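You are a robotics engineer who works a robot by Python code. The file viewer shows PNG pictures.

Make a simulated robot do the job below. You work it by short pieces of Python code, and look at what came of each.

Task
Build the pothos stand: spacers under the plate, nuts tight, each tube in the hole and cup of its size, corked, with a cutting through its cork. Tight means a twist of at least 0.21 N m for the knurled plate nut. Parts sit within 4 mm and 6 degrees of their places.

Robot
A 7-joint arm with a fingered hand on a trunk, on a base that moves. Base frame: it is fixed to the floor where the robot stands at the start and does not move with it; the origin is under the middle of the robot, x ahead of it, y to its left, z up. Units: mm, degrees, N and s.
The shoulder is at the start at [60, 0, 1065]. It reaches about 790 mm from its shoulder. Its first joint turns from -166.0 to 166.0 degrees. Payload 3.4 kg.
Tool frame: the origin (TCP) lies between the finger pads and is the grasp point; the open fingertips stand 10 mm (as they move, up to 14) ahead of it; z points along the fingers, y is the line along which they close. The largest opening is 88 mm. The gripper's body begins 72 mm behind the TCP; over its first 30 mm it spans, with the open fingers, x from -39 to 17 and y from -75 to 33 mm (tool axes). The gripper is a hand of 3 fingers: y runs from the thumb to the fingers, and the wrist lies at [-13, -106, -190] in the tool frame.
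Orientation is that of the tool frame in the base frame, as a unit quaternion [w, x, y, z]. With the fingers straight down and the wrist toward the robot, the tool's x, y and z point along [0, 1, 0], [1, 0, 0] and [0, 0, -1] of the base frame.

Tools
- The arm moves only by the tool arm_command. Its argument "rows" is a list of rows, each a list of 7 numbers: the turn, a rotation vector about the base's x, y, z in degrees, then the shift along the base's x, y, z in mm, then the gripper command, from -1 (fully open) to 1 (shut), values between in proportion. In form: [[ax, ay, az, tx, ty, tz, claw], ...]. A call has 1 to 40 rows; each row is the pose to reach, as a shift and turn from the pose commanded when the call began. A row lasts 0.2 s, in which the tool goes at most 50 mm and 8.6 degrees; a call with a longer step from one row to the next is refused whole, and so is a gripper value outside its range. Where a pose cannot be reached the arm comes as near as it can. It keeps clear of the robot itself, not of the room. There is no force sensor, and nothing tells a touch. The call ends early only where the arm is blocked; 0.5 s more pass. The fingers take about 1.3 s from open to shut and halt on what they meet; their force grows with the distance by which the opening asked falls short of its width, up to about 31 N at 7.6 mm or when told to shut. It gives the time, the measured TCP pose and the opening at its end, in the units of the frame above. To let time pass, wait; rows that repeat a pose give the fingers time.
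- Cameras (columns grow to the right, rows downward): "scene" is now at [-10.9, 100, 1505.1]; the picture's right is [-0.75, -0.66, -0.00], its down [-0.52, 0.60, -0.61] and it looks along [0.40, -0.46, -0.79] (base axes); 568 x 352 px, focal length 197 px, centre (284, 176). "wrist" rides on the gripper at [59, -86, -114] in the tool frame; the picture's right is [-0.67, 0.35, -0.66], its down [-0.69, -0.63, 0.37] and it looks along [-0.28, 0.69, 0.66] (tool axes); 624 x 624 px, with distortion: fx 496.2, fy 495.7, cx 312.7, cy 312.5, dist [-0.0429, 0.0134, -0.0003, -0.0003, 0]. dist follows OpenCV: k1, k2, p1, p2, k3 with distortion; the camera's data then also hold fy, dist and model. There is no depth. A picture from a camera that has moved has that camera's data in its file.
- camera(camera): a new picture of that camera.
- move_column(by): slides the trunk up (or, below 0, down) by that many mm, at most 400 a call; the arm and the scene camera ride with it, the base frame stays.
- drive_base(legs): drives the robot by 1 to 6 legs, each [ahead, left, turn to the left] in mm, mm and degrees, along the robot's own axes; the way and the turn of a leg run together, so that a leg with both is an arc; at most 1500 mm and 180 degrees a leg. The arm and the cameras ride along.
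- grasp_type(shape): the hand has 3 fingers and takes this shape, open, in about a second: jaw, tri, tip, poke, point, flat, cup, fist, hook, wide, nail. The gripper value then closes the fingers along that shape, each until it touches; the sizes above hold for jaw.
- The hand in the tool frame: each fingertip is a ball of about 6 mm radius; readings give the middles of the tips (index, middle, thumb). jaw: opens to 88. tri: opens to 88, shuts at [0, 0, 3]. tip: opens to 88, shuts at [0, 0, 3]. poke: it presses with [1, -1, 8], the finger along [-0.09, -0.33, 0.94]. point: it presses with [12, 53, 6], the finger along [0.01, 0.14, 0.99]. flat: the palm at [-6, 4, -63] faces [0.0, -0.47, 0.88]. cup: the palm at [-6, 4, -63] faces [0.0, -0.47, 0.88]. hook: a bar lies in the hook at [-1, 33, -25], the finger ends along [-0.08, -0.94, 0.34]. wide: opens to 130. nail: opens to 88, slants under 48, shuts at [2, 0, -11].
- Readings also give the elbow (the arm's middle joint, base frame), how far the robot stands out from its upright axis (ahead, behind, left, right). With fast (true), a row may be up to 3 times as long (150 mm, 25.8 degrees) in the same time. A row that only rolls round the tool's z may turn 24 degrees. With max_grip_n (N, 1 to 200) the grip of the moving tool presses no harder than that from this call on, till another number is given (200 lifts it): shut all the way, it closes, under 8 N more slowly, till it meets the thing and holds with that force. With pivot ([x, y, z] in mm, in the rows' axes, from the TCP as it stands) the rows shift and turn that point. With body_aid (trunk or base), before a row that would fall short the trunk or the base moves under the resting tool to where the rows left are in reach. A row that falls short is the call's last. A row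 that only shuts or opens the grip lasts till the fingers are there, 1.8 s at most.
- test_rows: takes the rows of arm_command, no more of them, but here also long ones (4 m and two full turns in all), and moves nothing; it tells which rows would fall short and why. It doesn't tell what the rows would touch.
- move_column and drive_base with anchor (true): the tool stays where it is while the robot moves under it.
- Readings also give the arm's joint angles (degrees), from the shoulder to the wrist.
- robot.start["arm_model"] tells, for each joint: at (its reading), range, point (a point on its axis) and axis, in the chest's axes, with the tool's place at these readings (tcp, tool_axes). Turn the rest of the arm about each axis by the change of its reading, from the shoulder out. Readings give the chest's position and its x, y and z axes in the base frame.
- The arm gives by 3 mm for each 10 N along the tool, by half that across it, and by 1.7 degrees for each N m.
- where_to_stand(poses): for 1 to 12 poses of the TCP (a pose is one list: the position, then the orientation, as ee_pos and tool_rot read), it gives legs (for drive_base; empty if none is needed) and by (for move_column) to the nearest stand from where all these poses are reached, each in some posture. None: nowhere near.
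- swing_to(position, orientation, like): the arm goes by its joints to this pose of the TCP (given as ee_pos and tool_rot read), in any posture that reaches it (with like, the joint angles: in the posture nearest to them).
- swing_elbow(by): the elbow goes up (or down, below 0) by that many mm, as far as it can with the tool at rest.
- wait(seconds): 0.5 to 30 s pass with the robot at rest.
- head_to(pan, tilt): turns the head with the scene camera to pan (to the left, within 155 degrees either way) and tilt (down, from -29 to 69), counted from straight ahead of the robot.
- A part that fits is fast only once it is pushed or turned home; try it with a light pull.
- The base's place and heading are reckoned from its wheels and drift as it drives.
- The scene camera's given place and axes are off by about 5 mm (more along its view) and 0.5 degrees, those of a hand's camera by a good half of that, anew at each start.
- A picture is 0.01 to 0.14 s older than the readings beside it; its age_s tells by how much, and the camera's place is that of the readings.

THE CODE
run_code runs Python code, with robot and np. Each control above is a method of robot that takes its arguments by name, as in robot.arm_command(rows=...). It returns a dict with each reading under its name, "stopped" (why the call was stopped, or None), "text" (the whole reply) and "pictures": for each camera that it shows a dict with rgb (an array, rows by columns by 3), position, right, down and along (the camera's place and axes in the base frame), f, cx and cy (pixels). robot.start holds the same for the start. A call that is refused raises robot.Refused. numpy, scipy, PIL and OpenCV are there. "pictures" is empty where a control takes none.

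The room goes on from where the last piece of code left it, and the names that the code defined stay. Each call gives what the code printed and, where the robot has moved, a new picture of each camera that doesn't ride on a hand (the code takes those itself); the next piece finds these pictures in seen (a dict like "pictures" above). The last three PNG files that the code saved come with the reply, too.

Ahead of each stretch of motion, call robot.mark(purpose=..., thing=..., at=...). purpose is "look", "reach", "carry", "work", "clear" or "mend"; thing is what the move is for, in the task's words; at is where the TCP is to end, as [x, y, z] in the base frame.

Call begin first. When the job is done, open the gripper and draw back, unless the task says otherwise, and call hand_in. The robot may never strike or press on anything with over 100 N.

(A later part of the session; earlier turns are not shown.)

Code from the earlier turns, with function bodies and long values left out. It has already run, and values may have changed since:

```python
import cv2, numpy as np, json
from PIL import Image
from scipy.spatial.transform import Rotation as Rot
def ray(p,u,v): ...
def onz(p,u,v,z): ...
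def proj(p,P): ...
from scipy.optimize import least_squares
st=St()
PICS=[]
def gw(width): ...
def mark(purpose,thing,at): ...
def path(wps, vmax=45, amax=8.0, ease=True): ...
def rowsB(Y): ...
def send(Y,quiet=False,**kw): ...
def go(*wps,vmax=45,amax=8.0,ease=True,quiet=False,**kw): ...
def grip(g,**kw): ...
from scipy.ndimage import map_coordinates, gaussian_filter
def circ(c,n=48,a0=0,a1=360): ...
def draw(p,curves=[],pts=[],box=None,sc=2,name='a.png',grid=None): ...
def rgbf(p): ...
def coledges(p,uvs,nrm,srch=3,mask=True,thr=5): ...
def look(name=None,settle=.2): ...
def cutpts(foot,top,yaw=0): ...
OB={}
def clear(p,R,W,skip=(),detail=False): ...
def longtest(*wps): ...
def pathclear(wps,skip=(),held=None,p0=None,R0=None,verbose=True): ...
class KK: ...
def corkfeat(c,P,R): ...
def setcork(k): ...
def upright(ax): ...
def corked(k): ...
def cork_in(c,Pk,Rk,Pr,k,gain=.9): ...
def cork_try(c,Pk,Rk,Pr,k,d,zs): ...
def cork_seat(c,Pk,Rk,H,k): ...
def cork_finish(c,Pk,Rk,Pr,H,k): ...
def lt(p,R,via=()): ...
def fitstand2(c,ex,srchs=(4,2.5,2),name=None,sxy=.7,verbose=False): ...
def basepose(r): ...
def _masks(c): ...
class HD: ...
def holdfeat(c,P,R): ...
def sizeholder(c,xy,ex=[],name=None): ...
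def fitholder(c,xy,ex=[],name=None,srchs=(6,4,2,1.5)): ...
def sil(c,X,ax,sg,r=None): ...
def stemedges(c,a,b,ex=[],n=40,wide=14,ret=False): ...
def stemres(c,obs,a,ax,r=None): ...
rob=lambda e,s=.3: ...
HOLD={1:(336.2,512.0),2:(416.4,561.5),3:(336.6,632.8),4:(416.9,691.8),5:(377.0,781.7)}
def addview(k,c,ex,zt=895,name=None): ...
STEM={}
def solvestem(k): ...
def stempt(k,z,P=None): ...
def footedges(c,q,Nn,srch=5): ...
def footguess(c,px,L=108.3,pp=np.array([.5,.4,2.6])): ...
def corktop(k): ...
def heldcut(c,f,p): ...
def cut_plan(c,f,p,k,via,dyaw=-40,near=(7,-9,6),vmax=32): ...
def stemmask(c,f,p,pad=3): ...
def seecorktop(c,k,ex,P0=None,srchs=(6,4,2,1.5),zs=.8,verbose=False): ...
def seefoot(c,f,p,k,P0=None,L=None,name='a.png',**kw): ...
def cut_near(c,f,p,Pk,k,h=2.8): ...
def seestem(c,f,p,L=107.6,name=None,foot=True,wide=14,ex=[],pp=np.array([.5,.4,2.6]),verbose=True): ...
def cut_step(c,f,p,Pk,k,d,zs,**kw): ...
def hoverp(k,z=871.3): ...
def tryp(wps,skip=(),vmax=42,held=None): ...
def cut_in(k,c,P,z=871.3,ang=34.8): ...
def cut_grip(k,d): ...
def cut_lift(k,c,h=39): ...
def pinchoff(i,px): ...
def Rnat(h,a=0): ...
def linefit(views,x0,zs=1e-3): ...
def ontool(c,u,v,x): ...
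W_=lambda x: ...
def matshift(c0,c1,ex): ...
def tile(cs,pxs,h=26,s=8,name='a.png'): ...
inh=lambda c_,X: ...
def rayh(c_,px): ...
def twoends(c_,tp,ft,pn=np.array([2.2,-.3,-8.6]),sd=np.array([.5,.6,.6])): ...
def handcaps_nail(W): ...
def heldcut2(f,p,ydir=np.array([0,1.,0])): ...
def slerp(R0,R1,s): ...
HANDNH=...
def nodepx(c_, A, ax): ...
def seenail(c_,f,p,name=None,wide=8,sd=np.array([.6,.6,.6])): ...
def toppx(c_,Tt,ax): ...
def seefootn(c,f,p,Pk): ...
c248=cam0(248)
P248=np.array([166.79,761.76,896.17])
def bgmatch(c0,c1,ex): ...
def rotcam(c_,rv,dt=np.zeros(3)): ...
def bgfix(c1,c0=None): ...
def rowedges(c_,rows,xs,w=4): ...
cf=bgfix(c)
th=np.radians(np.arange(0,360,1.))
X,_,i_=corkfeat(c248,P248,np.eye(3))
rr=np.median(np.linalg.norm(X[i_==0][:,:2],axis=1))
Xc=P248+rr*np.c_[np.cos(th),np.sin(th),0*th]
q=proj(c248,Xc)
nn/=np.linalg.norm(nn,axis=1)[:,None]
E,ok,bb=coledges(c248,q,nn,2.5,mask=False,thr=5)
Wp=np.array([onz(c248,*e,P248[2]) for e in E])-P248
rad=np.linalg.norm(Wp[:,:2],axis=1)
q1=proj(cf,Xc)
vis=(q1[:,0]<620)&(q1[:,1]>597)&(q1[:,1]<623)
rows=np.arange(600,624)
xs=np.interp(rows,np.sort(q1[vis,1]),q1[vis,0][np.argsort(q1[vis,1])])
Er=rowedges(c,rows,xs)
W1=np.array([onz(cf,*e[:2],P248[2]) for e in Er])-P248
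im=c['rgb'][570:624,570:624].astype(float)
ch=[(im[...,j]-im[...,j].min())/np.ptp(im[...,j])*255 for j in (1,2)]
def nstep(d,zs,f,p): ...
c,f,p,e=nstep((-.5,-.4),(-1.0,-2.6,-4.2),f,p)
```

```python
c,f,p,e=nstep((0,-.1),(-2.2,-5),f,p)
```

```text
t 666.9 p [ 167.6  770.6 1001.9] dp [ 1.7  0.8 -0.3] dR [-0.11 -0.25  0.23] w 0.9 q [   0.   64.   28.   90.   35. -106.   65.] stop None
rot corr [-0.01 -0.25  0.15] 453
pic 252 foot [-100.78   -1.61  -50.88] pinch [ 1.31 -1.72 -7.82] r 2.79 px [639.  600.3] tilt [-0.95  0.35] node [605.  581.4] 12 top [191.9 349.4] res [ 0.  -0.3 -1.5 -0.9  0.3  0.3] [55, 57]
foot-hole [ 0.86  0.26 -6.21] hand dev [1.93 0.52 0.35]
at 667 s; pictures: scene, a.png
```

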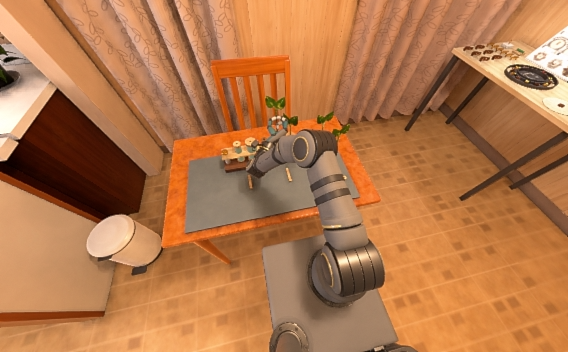

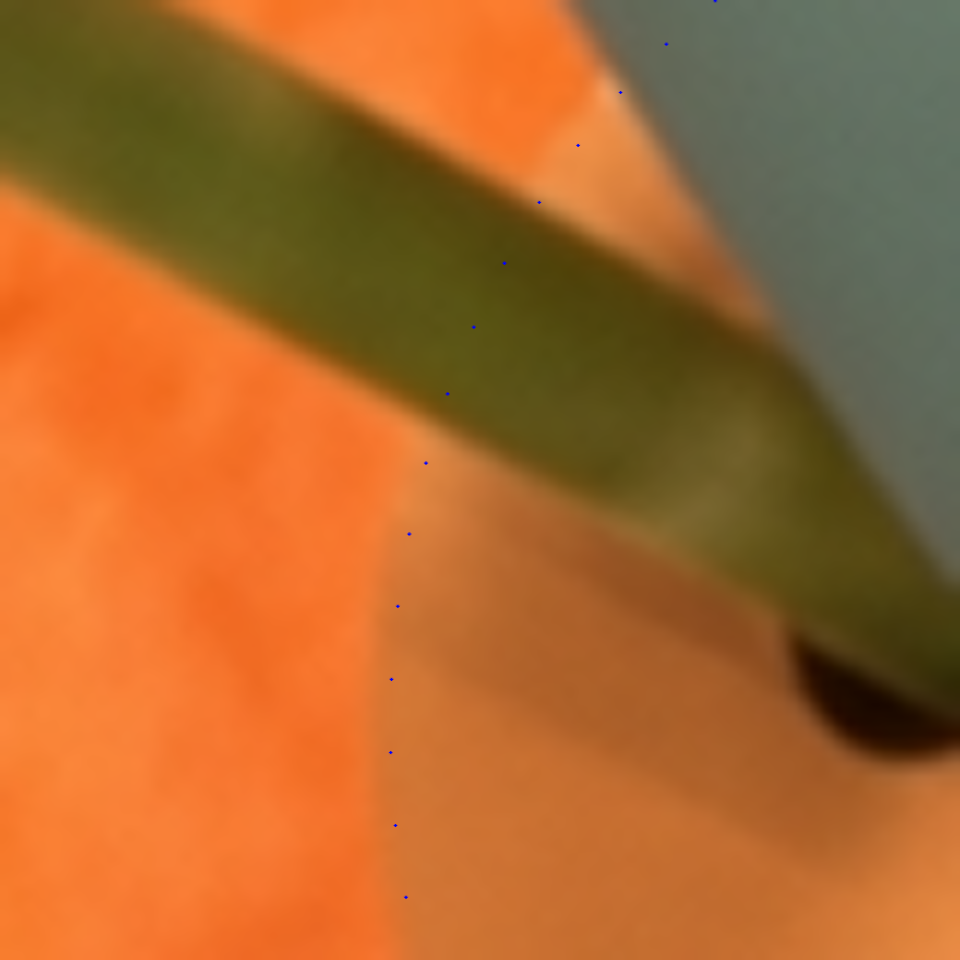

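```python
dep=-e[2]
for D_ in (76,80,84): print(D_,clear(c['t']+[0,0,-(D_-dep)],st.R,2,(),True),clear(c['t']+[0,0,-(D_-dep)],st.R,18,(),True))
dz=-(80-dep)
rows=np.array([[0,0,0,x,y,dz*s,1.] for x,y,s in ((-.6,0,.05),(-.7,0,.18),(-.5,-.1,.36),(-.2,-.2,.55),(0,-.3,.73),(.1,-.4,.88),(.1,-.4,1))])
tx=robot.test_rows(rows=rowsB(rows))['text']; print(tx[:60])
if tx.startswith('every') and clear(c['t']+[0,0,dz],st.R,18)>4:
    mark('mend','fallen cutting through the cork',st.p+rows[-1,3:6]); send(rows); c=look('w.png')
```

```text
76 (9.8, 'k3', 'mtip') (9.8, 'k3', 'mtip')
80 (6.0, 'k3', 'mtip') (6.0, 'k3', 'mtip')
84 (2.2, 'k3', 'mtip') (2.2, 'k3', 'mtip')
every row is in reach
fingertips at the last pose, as now be
t 668.8 p [166.1 769.7 927.6] dp [ 0.1  0.3 -0.8] dR [-0.11 -0.25  0.23] w 0.9 q [  -3.   78.   25.   80.   33. -107.   68.] stop None
at 669 s; pictures: scene, w.png
```

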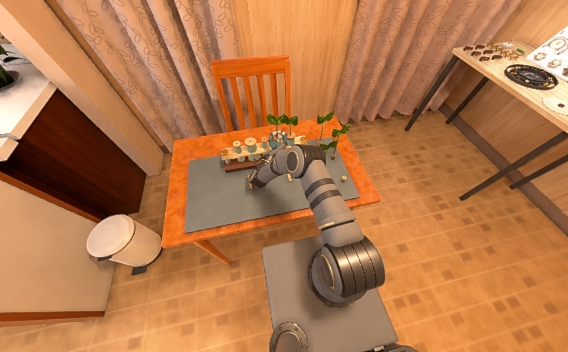

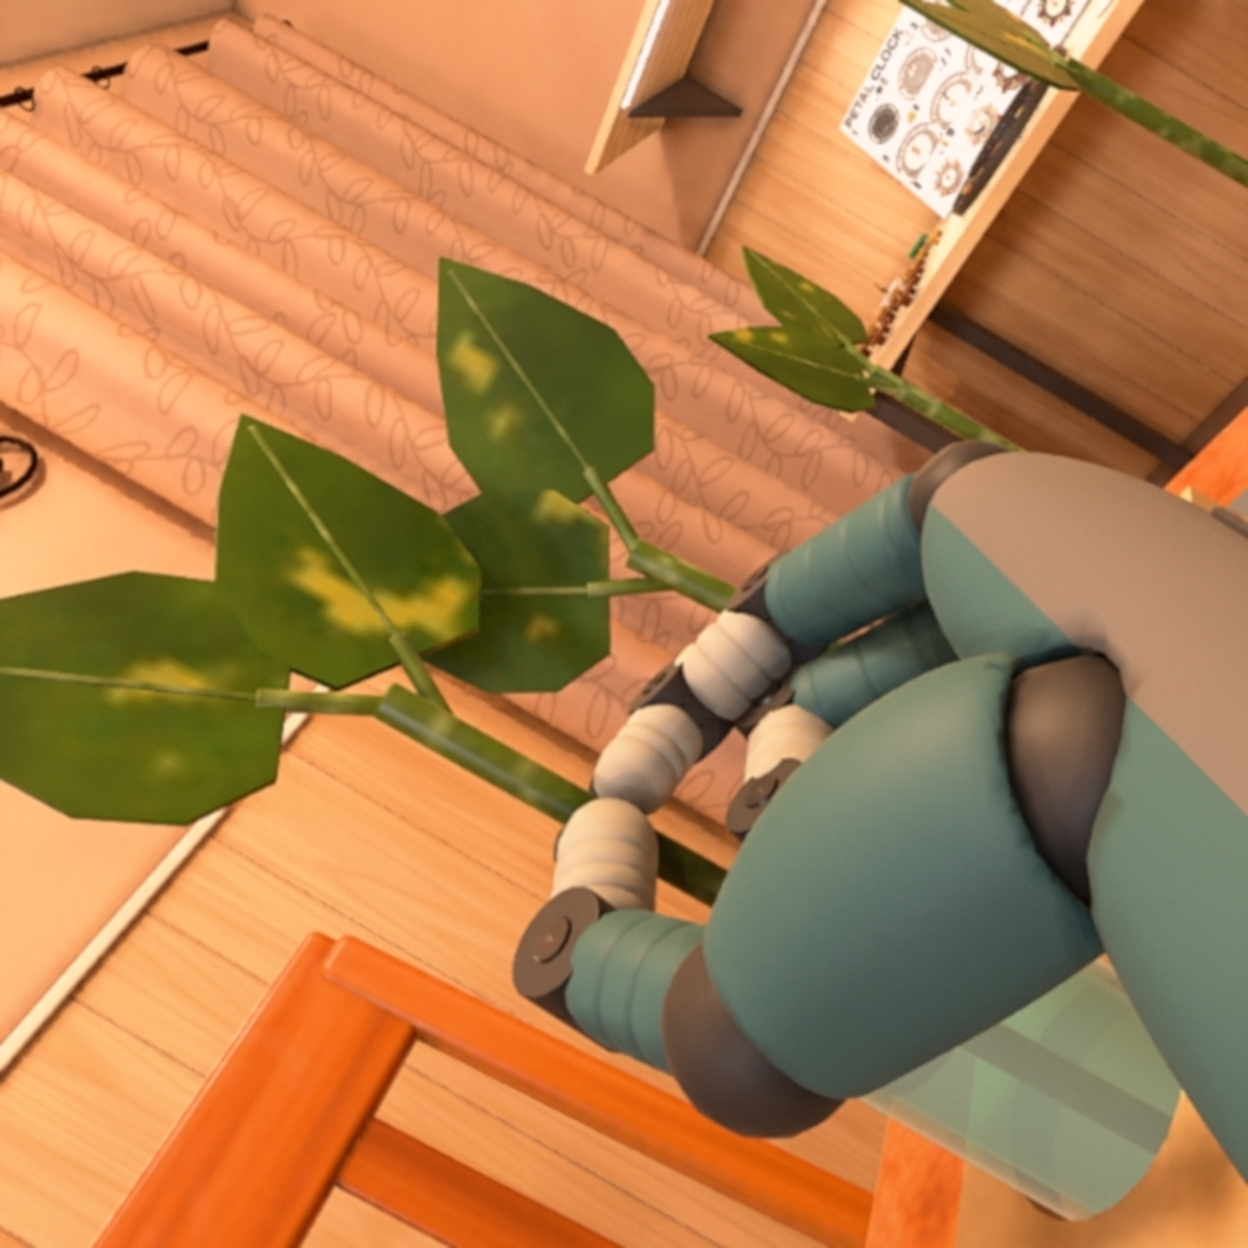

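```python
h3=corktop(3); OB['pl3']=cutpts([h3[0],h3[1],793.7],[h3[0],h3[1],941.2],yaw=-3)
f_nail,p_nail=f.copy(),p.copy(); PIC_NAIL=c['i']
PINCH=np.array([2.1,-.8,-8.8]); LG=115.
def Rpick(k,h=90,a=8):
    ax=np.r_[STEM[k][2:4],1]; ax/=np.linalg.norm(ax); return upright(ax).T@Rnat(h,-a)
def pickp(k,R_,P=None): return stempt(k,763.3+LG,P)-R_@PINCH
p0=st.p.copy(); sv=st.g; st.g=gw(18)
for h in (90,82):
    Rk_=Rpick(3,h); fw=np.array([np.cos(np.radians(h)),np.sin(np.radians(h)),0]); tg=pickp(3,Rk_); hv=tg-fw*30
    wps=[(p0+[-1,-18,0],st.R,gw(18)),(p0+[2,-50,0],slerp(st.R,Rk_,.15),gw(20)),((235,650,905),slerp(st.R,Rk_,.7),gw(22)),(hv+[-28,0,4],Rk_,gw(22)),(hv,Rk_,gw(22))]
    print(h,tg.round(1)); tryp(wps,skip=('pl3','k3','t3'),vmax=38); pathclear(wps); print(longtest((hv,Rk_),(tg,Rk_),(tg+[0,0,40],Rk_))[:200],clear(tg,Rk_,20,('cut3',),True),clear(tg,Rk_,20,(),True))
st.g=sv
for k,hh in ((1,60),(1,66),(5,62),(5,68),(2,70),(2,76),(2,82)):
    R_=Rnat(hh,-8); t0=corktop(k)-R_@PINCH; print(k,hh,[(dz,clear(t0+[0,0,dz],R_,18,(),True)) for dz in (18,22,70)],longtest((t0+[0,0,118],R_),(t0+[0,0,20],R_))[:90])
```

```text
90 [339.4 639.5 875.1]
hand (14.3, 'k4', 'mprox', [165.0, 761.0, 928.0]) | held None
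9 every row is in reach fingertips at the last pose, as now bent (base frame): [[421.0, -549.0, 879.0], [388.0, -528.0, 874.0], [425.0, -537.0, 879.0]]
 q [ 11.  51.   4. 137.  28. -92.  88.   0.] elbow max 137.0
hand (8.2, 'k3', 'mmid', [165.0, 761.0, 928.0]) | held None
every row is in reach (45.4, 'hold1', 'wrist') (5.0, 'cut3', 'ttip')
82 [340.6 639.4 875.1]
hand (14.4, 'k4', 'mprox', [165.0, 760.0, 928.0]) | held None
9 every row is in reach fingertips at the last pose, as now bent (base frame): [[422.0, -545.0, 879.0], [393.0, -520.0, 874.0], [427.0, -533.0, 879.0]]
 q [  9.  52.   9. 134.  41. -92.  85.   0.] elbow max 134.0
hand (8.3, 'k3', 'mmid', [165.0, 760.0, 928.0]) | held None
every row is in reach (49.6, 'hold1', 'palm') (5.0, 'cut3', 'ttip')
1 60 [(18, (2.1, 'k5', 'tbase')), (22, (6.1, 'k5', 'tbase')), (70, (5.8, 'pl3', 'itip'))] every row is in reach
1 66 [(18, (2.5, 'k5', 'tbase')), (22, (6.5, 'k5', 'tbase')), (70, (4.2, 'pl3', 'itip'))] every row is in reach
5 62 [(18, (1.4, 'k5', 'mmid')), (22, (5.4, 'k5', 'mmid')), (70, (46.1, 'k2', 'body'))] every row is in reach
5 68 [(18, (1.6, 'k5', 'mmid')), (22, (5.5, 'k5', 'mmid')), (70, (49.4, 'k2', 'body'))] every row is in reach
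2 70 [(18, (2.5, 'k2', 'mmid')), (22, (6.3, 'k2', 'mmid')), (70, (52.9, 'k2', 'mprox'))] would fall short: row 2 (row 2: the arm is stretched; short by 37.0 mm and 0.0 degrees; th
2 76 [(18, (2.7, 'k2', 'mmid')), (22, (6.5, 'k2', 'mmid')), (70, (53.0, 'k2', 'mprox'))] every row is in reach
2 82 [(18, (2.5, 'k2', 'mmid')), (22, (6.4, 'k2', 'mmid')), (70, (52.9, 'k5', 'mprox'))] every row is in reach
at 669 s; pictures: scene
```

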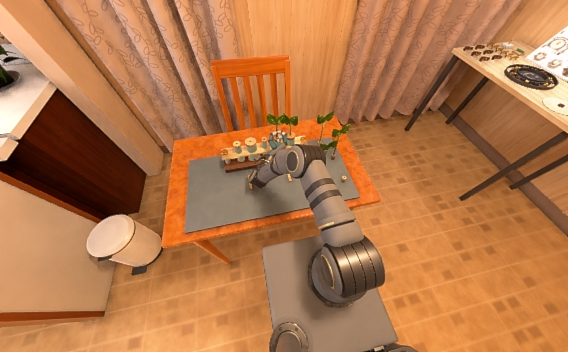

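```python
mark('clear','cutting in the second tube from the right',p0+[2,-50,0])
grip(gw(17)); c=look('w.png')
```

```text
t 670.3 p [166.1 769.8 927.7] dp [ 0.1  0.4 -0.7] dR [-0.11 -0.25  0.23] w 17.3 q [  -3.   78.   25.   80.   33. -107.   68.] stop None
at 670 s; pictures: scene, w.png
```

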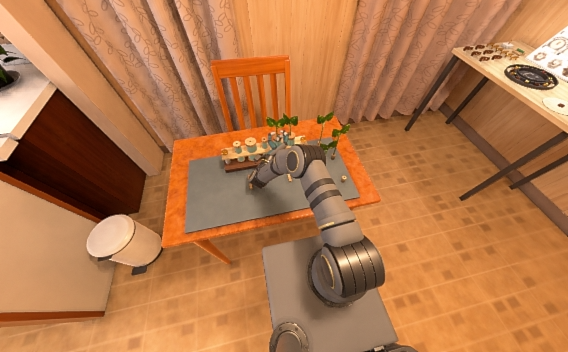

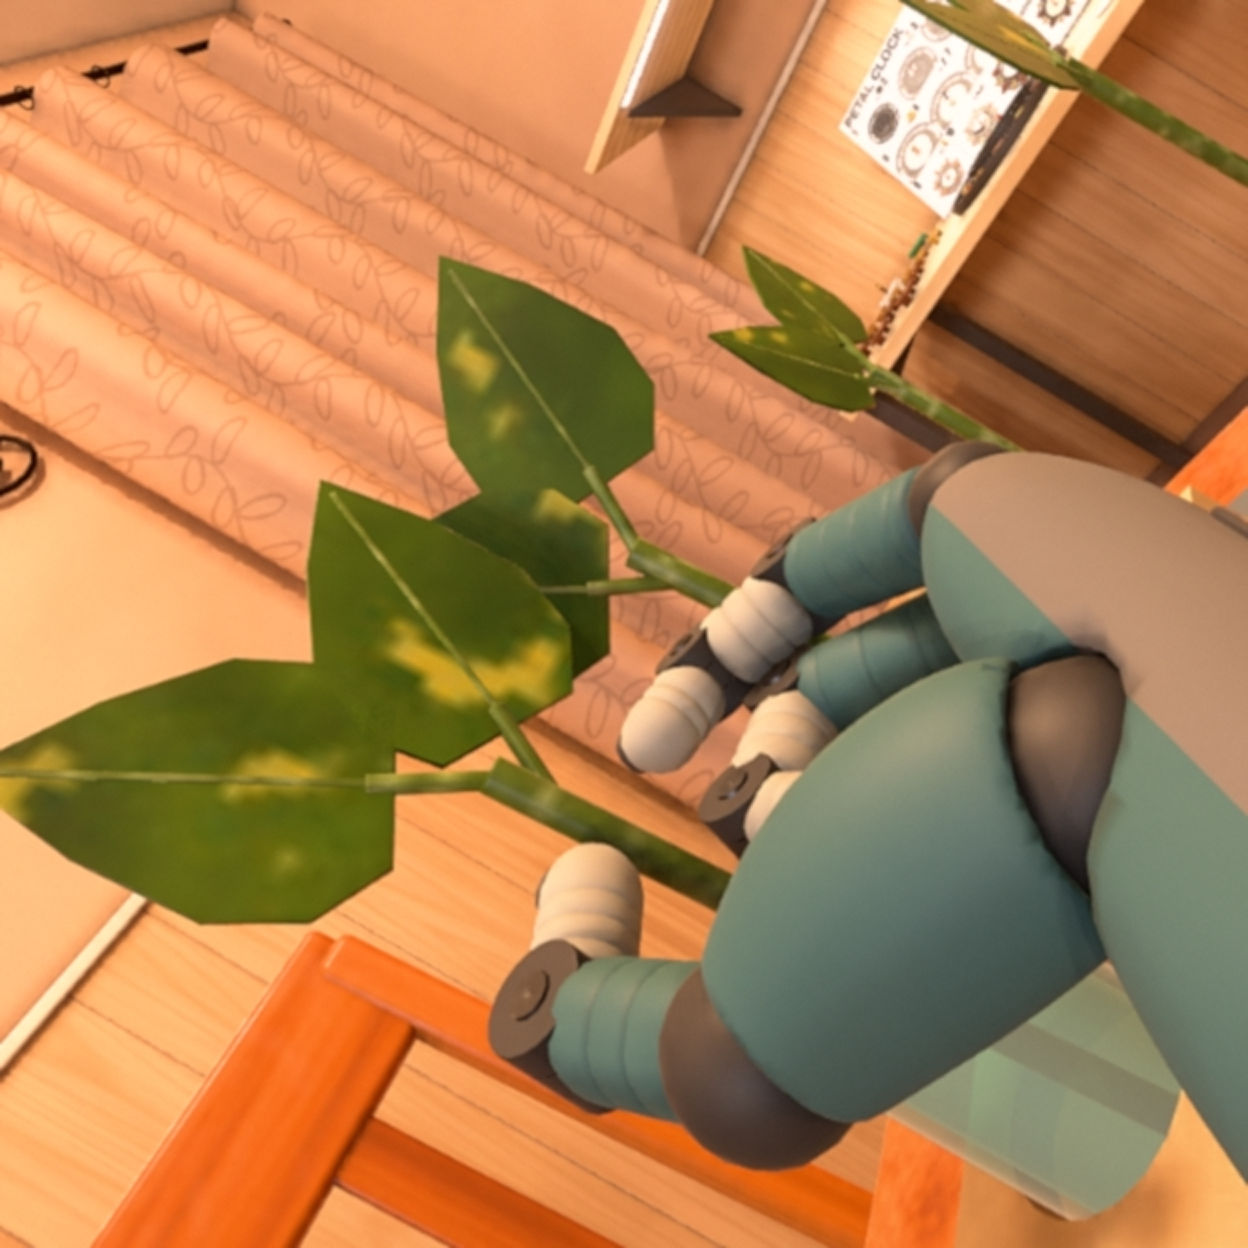

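```python
def zat(c_,px,xy):
    o,d=ray(c_,*px); s=((np.array(xy)-o[:2])@d[:2])/(d[:2]@d[:2]); q=o+d*s; return q.round(1)
print('top 3',zat(c,(246,387.5),P248[:2]),'top 4',zat(c,(317.5,276),corktop(4)[:2]))
Rk_=Rpick(3,90); tg=pickp(3,Rk_); hv=tg-[0,30,0]
wps=[(p0+[-1,-18,0],st.R,gw(18)),(p0+[2,-50,0],slerp(st.R,Rk_,.15),gw(20)),((235,650,905),slerp(st.R,Rk_,.7),gw(22)),(hv+[-28,0,4],Rk_,gw(22)),(hv,Rk_,gw(22))]
Y=path(wps,vmax=32); tx=robot.test_rows(rows=rowsB(Y))['text']; print(tx[:30],Y[:3].round(1))
mark('reach','cutting 3',hv); send(Y); c=look('w.png'); cur=3
```

```text
top 3 [163.3 764.3 944.6] top 4 [221.7 764.2 944.1]
every row is in reach
fingerti [[  0.    0.    0.   -1.  -15.4   0.    0.6]
 [ -3.7   0.3   0.4   1.4 -46.2   0.    0.5]
 [ -9.3   0.7   0.9  13.7 -73.8  -3.4   0.5]]
t 672.8 p [340.6 609.2 875.9] dp [ 1.2 -0.4  0.8] dR [-0.11 -0.11  0.29] w 21.2 q [ 12.  51.   4. 137.  27. -92.  87.] stop None
at 673 s; pictures: scene, w.png
```

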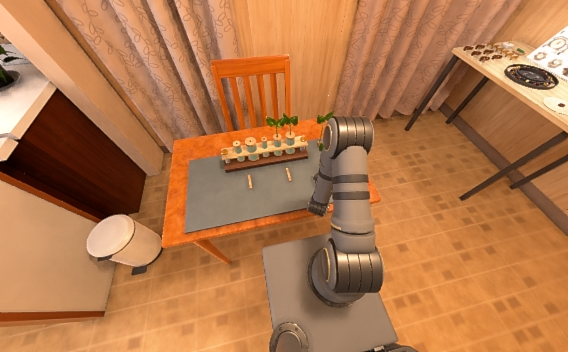

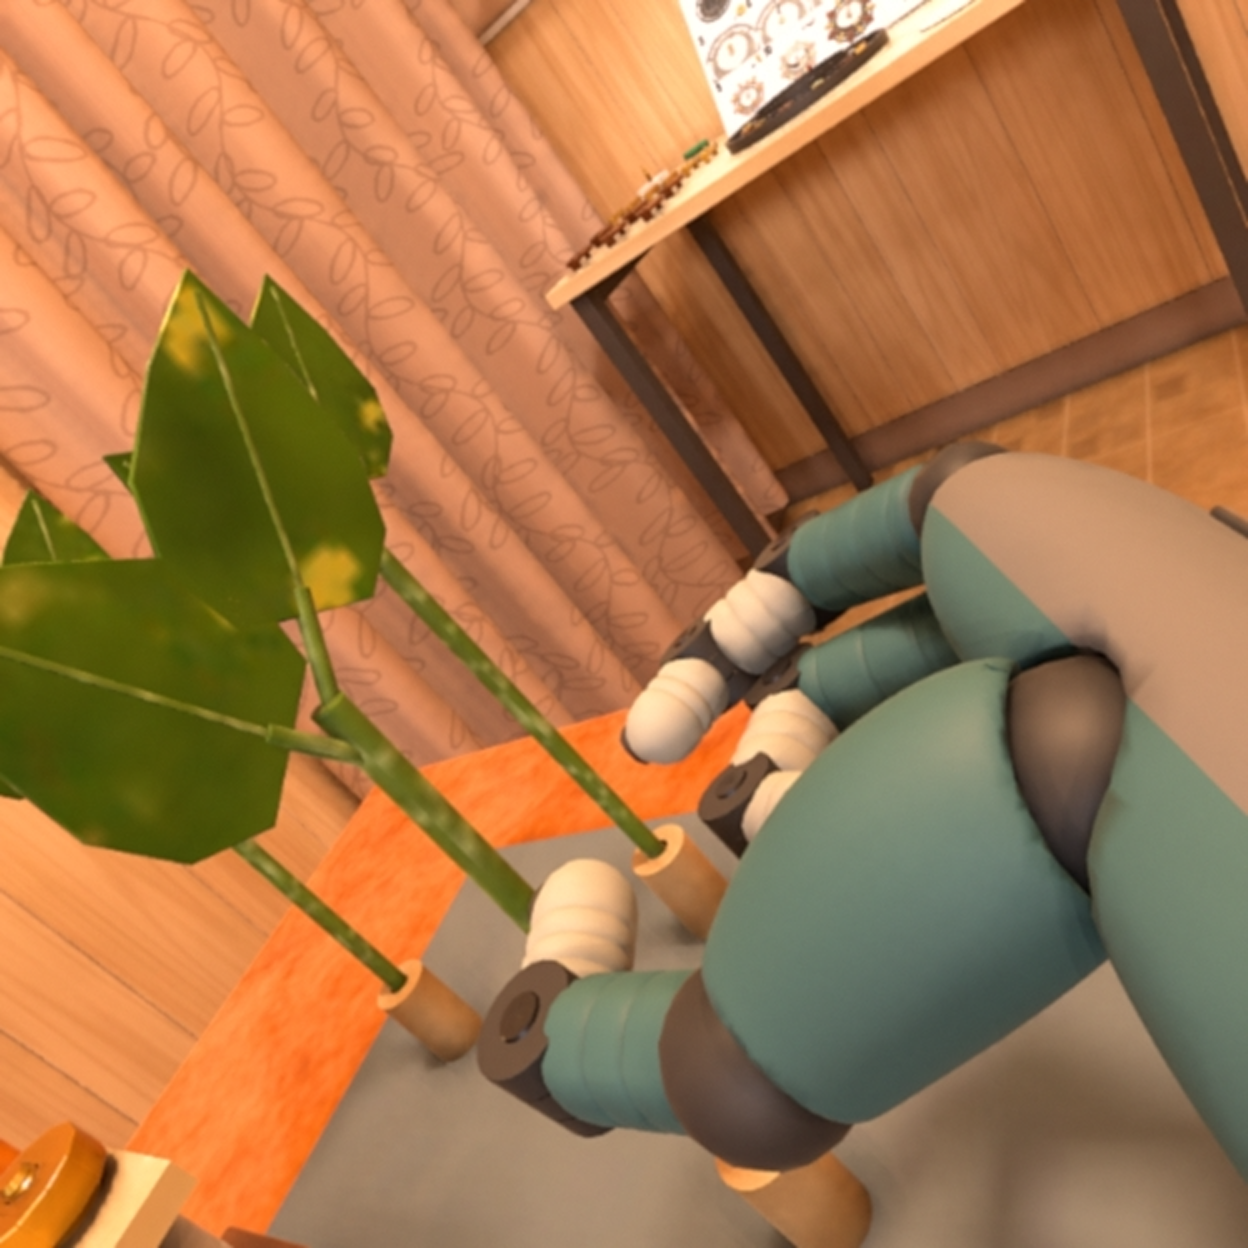

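```python
HANDNO=[np.array([(235,530),(243,490),(259,476),(263,442),(283,425),(310,425),(323,450),(321,481),(347,480),(360,435),(345,400),(372,355),(345,385),(320,386),(306,368),(330,325),(385,265),(460,215),(624,240),(624,612),(548,483),(478,530),(428,564),(400,589),(362,587),(335,570),(290,571)])]
for k in (3,4,5):
    P_=fitholder(c,HOLD[k],HANDNO); print(k,P_.round(2),(P_[:2]-HOLD[k]).round(2))
    X=np.array([stempt(k,z) for z in np.linspace(795,900,15)])
    obs=stemedges(c,X[0],X[-1],HANDNO,n=50,wide=8); ax=np.r_[STEM[k][2:4],1]; ax/=np.linalg.norm(ax)
    print('  res nominal',np.median(stemres(c,obs,stempt(k,793),ax,2.8)).round(2),' res with holder',np.median(stemres(c,obs,stempt(k,793,P_),ax,2.8)).round(2),[len(o[1]) for o in obs])
draw(c,[np.array([stempt(k,z) for z in np.linspace(793,911,15)]) for k in (3,4,5)]+[circ([*HOLD[k],793,8.95],24) for k in (3,4,5)],box=(90,250,460,624),sc=3.4,name='a.png');
```

```text
3 [336.64 631.61 793.05] [ 0.04 -1.19]
  res nominal 0.3  res with holder -1.91 [15, 17]
4 [417.69 690.84 792.88] [ 0.79 -0.96]
  res nominal 0.23  res with holder -2.11 [50, 50]
5 [378.79 781.11 793.24] [ 1.79 -0.59]
  res nominal 3.6  res with holder 0.28 [30, 33]
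at 673 s; pictures: a.png
```

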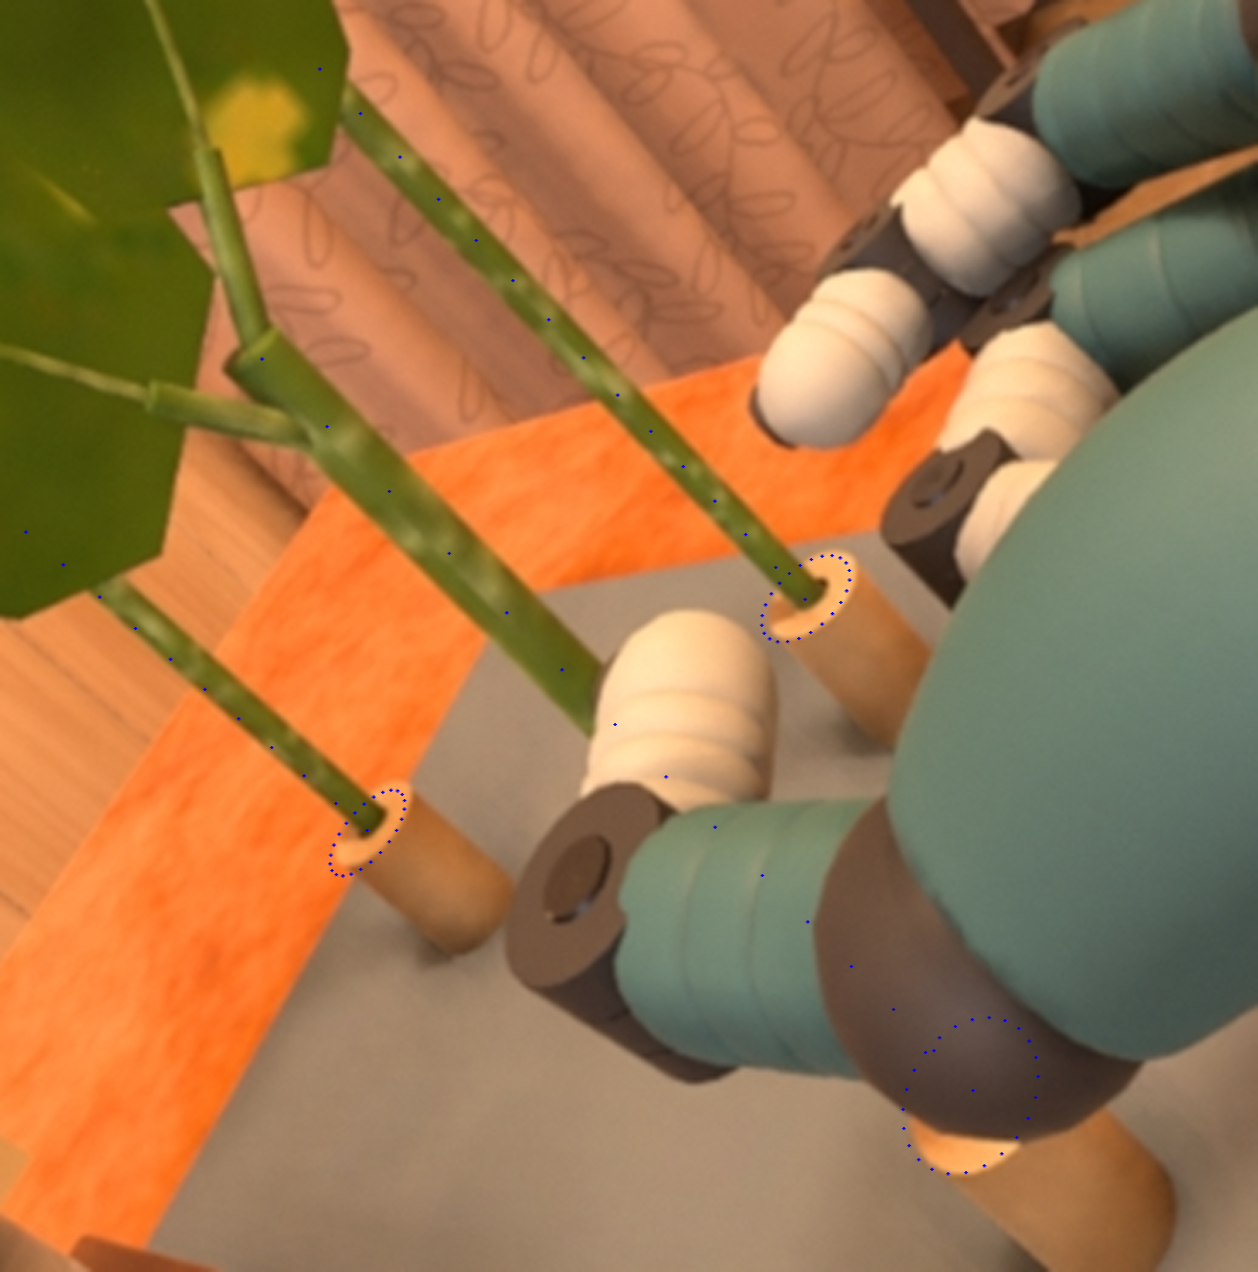

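```python
for k in (3,4,5): P_=addview(k,c,HANDNO); solvestem(k); 
P=fitholder(c,HOLD[3],HANDNO)
def nail_off(k,cn,Pn):
    ax=np.r_[STEM[k][2:4],1]; ax/=np.linalg.norm(ax); pw=cn['t']+cn['Rt']@PINCH; s=stempt(k,pw[2],Pn)
    obs=stemedges(cn,stempt(k,840,Pn),stempt(k,899,Pn),HANDNO,n=60,wide=8)
    o=cn['position']; n_=np.cross(ax,s-o); n_/=np.linalg.norm(n_)
    so=least_squares(lambda x:np.r_[rob(stemres(cn,obs,s+n_*x[0],(ax+n_*x[1])/np.linalg.norm(ax+n_*x[1]),2.8)),x[1]/.004],[0,0.]); s2=s+n_*so.x[0]
    print('stem-pinch (model)',(s-pw).round(2),'(picture)',(s2-pw).round(2),'in hand',inh(cn,s2).round(2),'L',round(pw[2]-(Pn[2]-29.7),1),[len(o_[1]) for o_ in obs]); return s2-pw
def nail_in(k,c,P,h=90):
    Rk_=Rpick(k,h); Pm=(P+np.r_[HOLD[k],793.])/2; tg=pickp(k,Rk_,Pm)-.6*(c['t']-st.p); mark('reach','cutting %d'%k,tg); d=tg-st.p
    go((st.p+d*[.85,.55,.85],Rk_,gw(20)),(tg,Rk_,gw(17)),vmax=13); cn=look('w.png'); Pn=fitholder(cn,HOLD[k],HANDNO); print('holder',Pn.round(2),'dev',(cn['t']-st.p).round(2))
    return cn,Pn,nail_off(k,cn,Pn)
c,P,d=nail_in(3,c,P)
```

```text
3 off [ 0.49 -0.43] lean deg [ 0.72 -0.81] sd [0.14 0.07] r 2.86 [(207, 75, np.float64(0.11)), (151, 24, np.float64(0.37)), (235, 46, np.float64(0.51)), (255, 23, np.float64(0.21))]
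4 off [-0.45  0.33] lean deg [-0.56  0.72] sd [0.16 0.23] r 2.83 [(168, 28, np.float64(0.25)), (235, 61, np.float64(0.15)), (255, 80, np.float64(0.1))]
5 off [0.44 0.4 ] lean deg [0.78 0.79] sd [0.17 0.12] r 2.82 [(151, 80, np.float64(0.17)), (203, 80, np.float64(0.17)), (235, 72, np.float64(0.13)), (255, 53, np.float64(0.19))]
t 674.0 p [341.5 639.6 874.3] dp [ 3.4  0.3 -0.5] dR [-0.21 -0.11  0.22] w 16.9 q [ 11.  52.   5. 131.  28. -88.  84.] stop None
holder [336.39 631.57 793.58] dev [ 3.08 -0.19 -0.47]
stem-pinch (model) [-2.48 -0.64  0.58] (picture) [-2.52 -0.62  0.58] in hand [ 2.57 -3.32 -9.48] L 113.7 [43, 35]
at 674 s; pictures: scene, w.png
```

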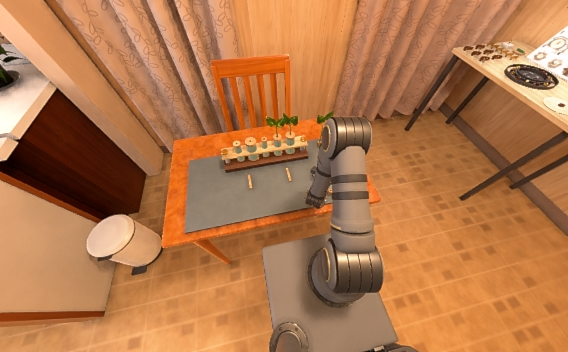

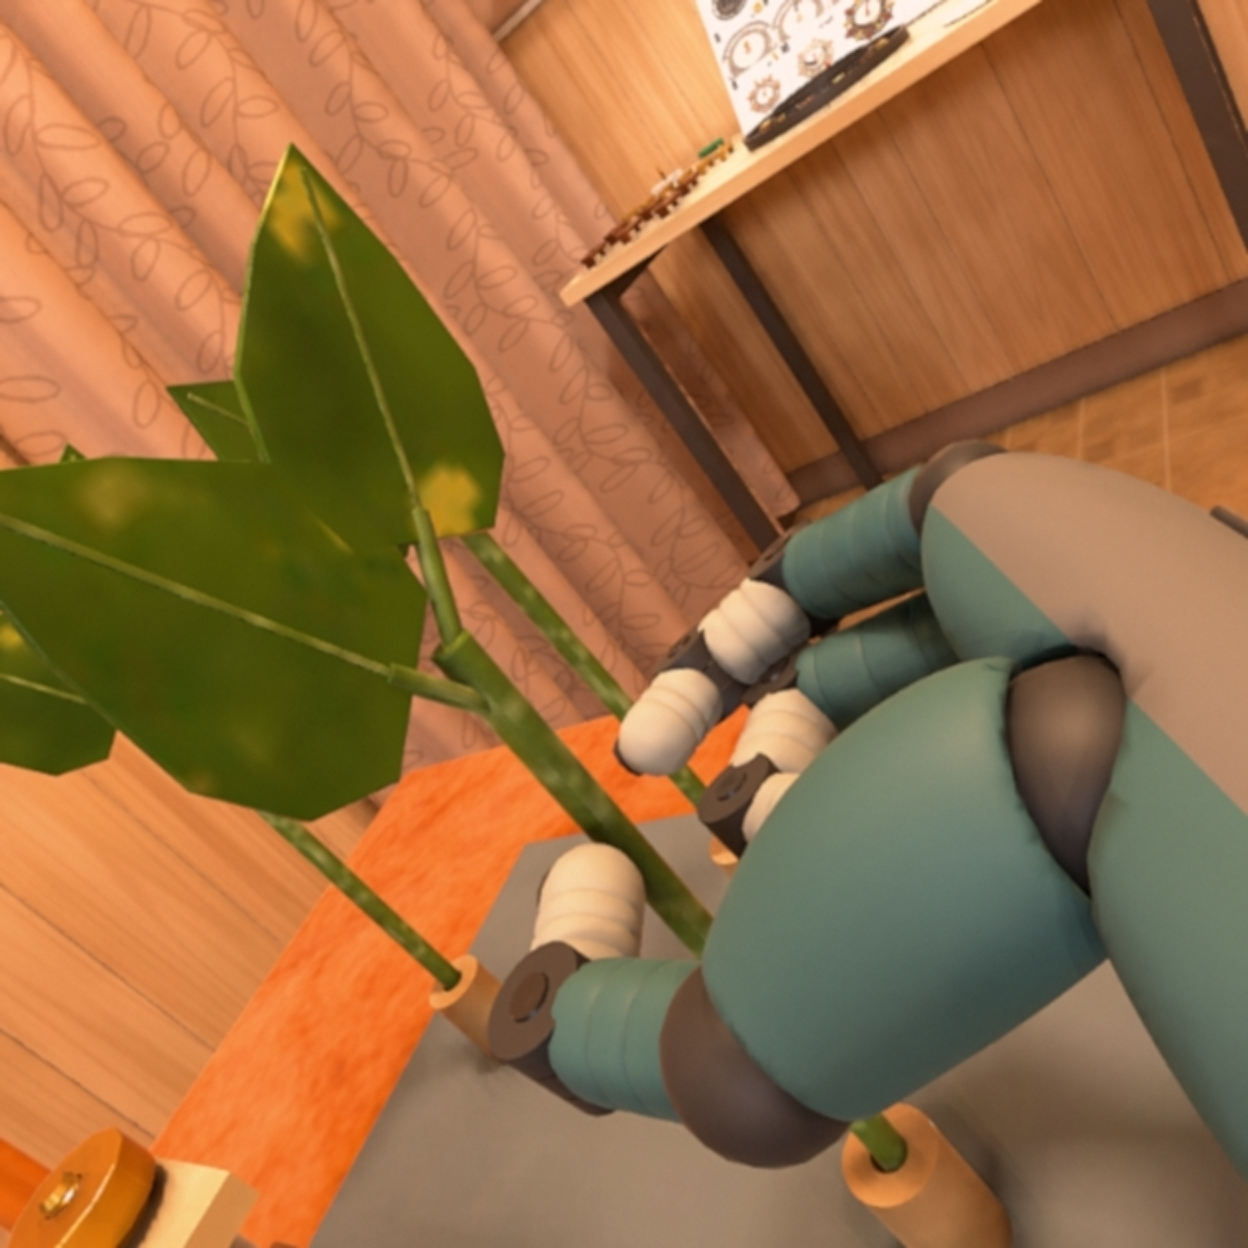

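```python
send(np.array([[0,0,0,-1.5,-.2,.3,gw(15)],[0,0,0,-2.5,-.4,.6,gw(13)]])); c=look('w.png'); P=fitholder(c,HOLD[3],HANDNO); print('holder',P.round(2),'dev',(c['t']-st.p).round(2)); d=nail_off(3,c,P)
```

```text
t 675.0 p [336.3 638.9 875.1] dp [ 0.7  0.1 -0.3] dR [-0.21 -0.11  0.22] w 12.1 q [ 11.  52.   6. 132.  29. -88.  84.] stop None
holder [335.92 632.01 793.49] dev [ 0.97 -0.13 -0.12]
stem-pinch (model) [1.67 0.12 0.49] (picture) [1.62 0.17 0.49] in hand [ 2.63  0.81 -8.7 ] L 114.7 [41, 33]
at 675 s; pictures: scene, w.png
```

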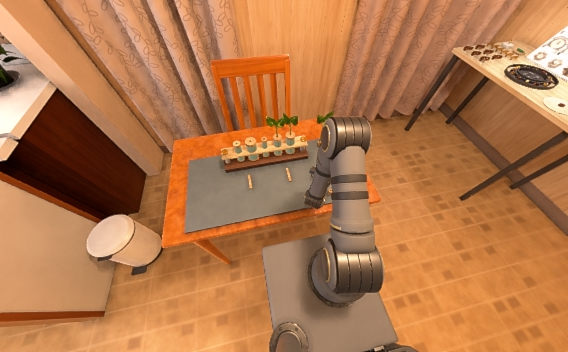

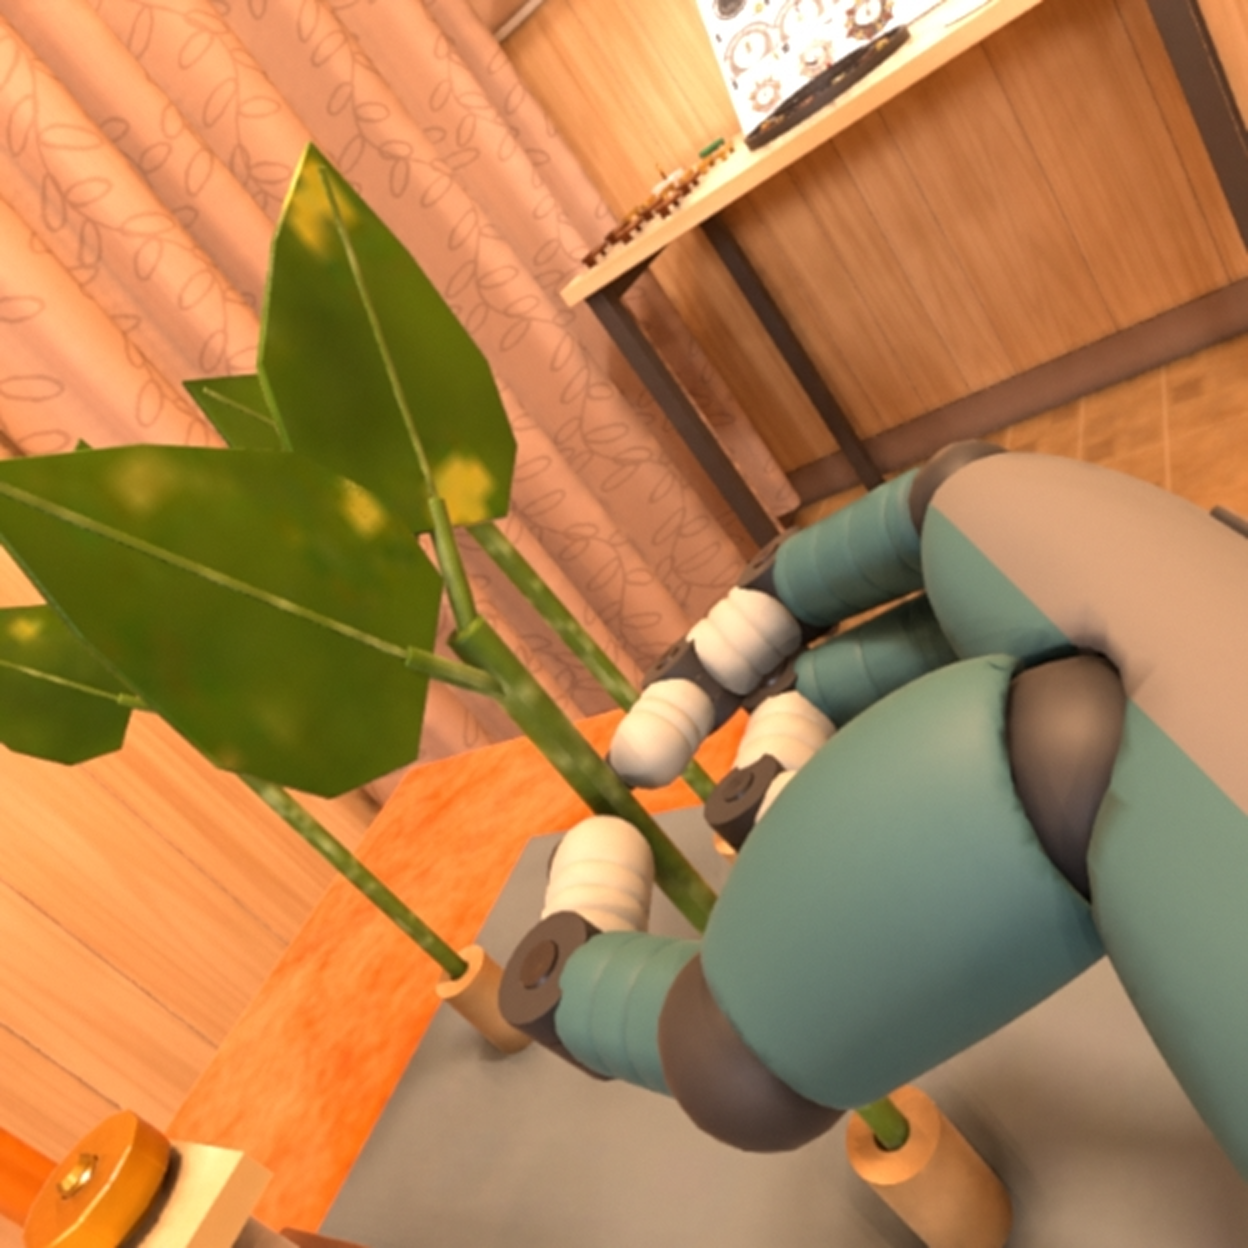

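```python
grip(1.,max_grip_n=5); print(st.r['text'][:200]); c=look('w.png')
def nail_held(k,cn):
    Pn=fitholder(cn,HOLD[k],HANDNH); a=Pn+[0,0,2]; b=cn['t']+cn['Rt']@PINCH; ax=(b-a)/np.linalg.norm(b-a); L=np.linalg.norm(b-a)
    obs=stemedges(cn,a,b+ax*21,HANDNH,n=90,wide=6); o=cn['position']; n_=np.cross(ax,b-o); n_/=np.linalg.norm(n_)
    so=least_squares(lambda x:rob(stemres(cn,obs,b+n_*x[0],(ax+n_*x[1])/np.linalg.norm(ax+n_*x[1]),2.8)),[0,0.])
    print('holder',Pn.round(2),'pinch in hand',inh(cn,b+n_*so.x[0]).round(2),'n',(cn['Rt'].T@n_).round(2),'off',so.x[0].round(2),'L',np.linalg.norm(b-(Pn-[0,0,29.7])).round(2),[len(o_[1]) for o_ in obs]); return Pn,b+n_*so.x[0]
Pn,bw=nail_held(3,c); cg3=c
```

```text
t 676.5 p [336.3 638.9 875.1] dp [ 0.7  0.1 -0.3] dR [-0.21 -0.11  0.22] w 2.6 q [ 11.  52.   6. 132.  29. -88.  84.] stop None
clock: 676.5
ee_pos: [460.8, -555.9, 875.1]
tool_rot: [0.124, 0.736, -0.149, 0.648]
grip_width: 2.6
shape: nail
fingertips: [[2.8, 6.6, -10.7], [-7.3, -3.2, -44.8], [1.8, -8.3, -11.6]]
joint angles: [
holder [336.03 632.14 793.25] pinch in hand [ 2.11 -0.92 -8.7 ] n [ 0.09 -0.76  0.64] off 0.15 L 114.94 [17, 20]
at 676 s; pictures: scene, w.png
```

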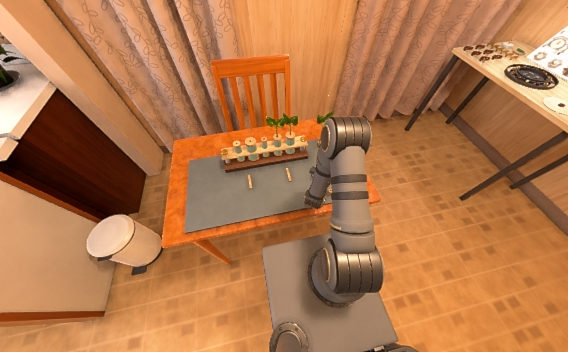

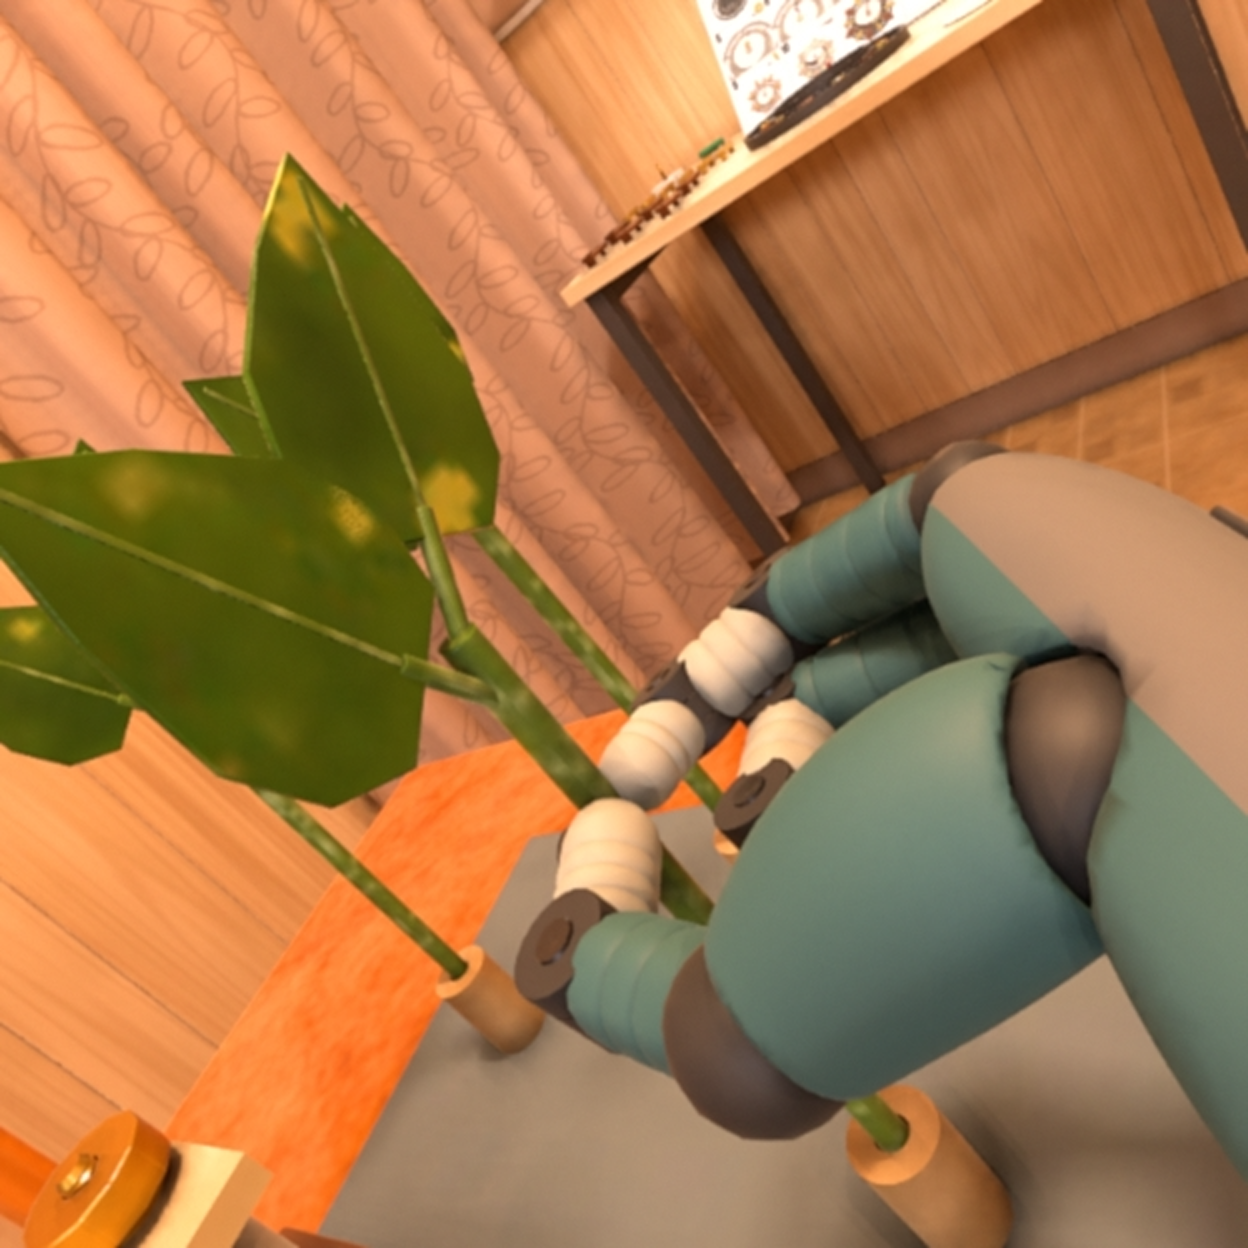

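```python
def nail_lift(k,c,Pn,bw,h=39):
    foot=Pn-[0,0,29.7]; ax=(bw-foot)/np.linalg.norm(bw-foot); print('tilt',np.degrees(ax[:2]).round(2)); mark('carry','cutting %d'%k,st.p+ax*h)
    send(np.array([[0,0,0,*(ax*s*h),1.] for s in (.12,.38,.68,.9,1)])); return look('w.png'),np.linalg.norm(bw-foot)
c,Ls=nail_lift(3,c,Pn,bw); print(st.r['text'][:200])
```

```text
tilt [-0.15 -0.89]
t 678.0 p [337.7 637.1 914.1] dp [ 2.2 -1.1 -0.3] dR [-0.21 -0.11  0.22] w 2.5 q [ 12.  42.   6. 137.  30. -84.  82.] stop None
clock: 678.0
ee_pos: [458.6, -556.5, 914.1]
tool_rot: [0.124, 0.736, -0.149, 0.648]
grip_width: 2.5
shape: nail
fingertips: [[2.8, 6.6, -10.7], [-6.3, -2.7, -47.0], [1.8, -8.3, -11.6]]
joint angles: [
at 678 s; pictures: scene, w.png
```

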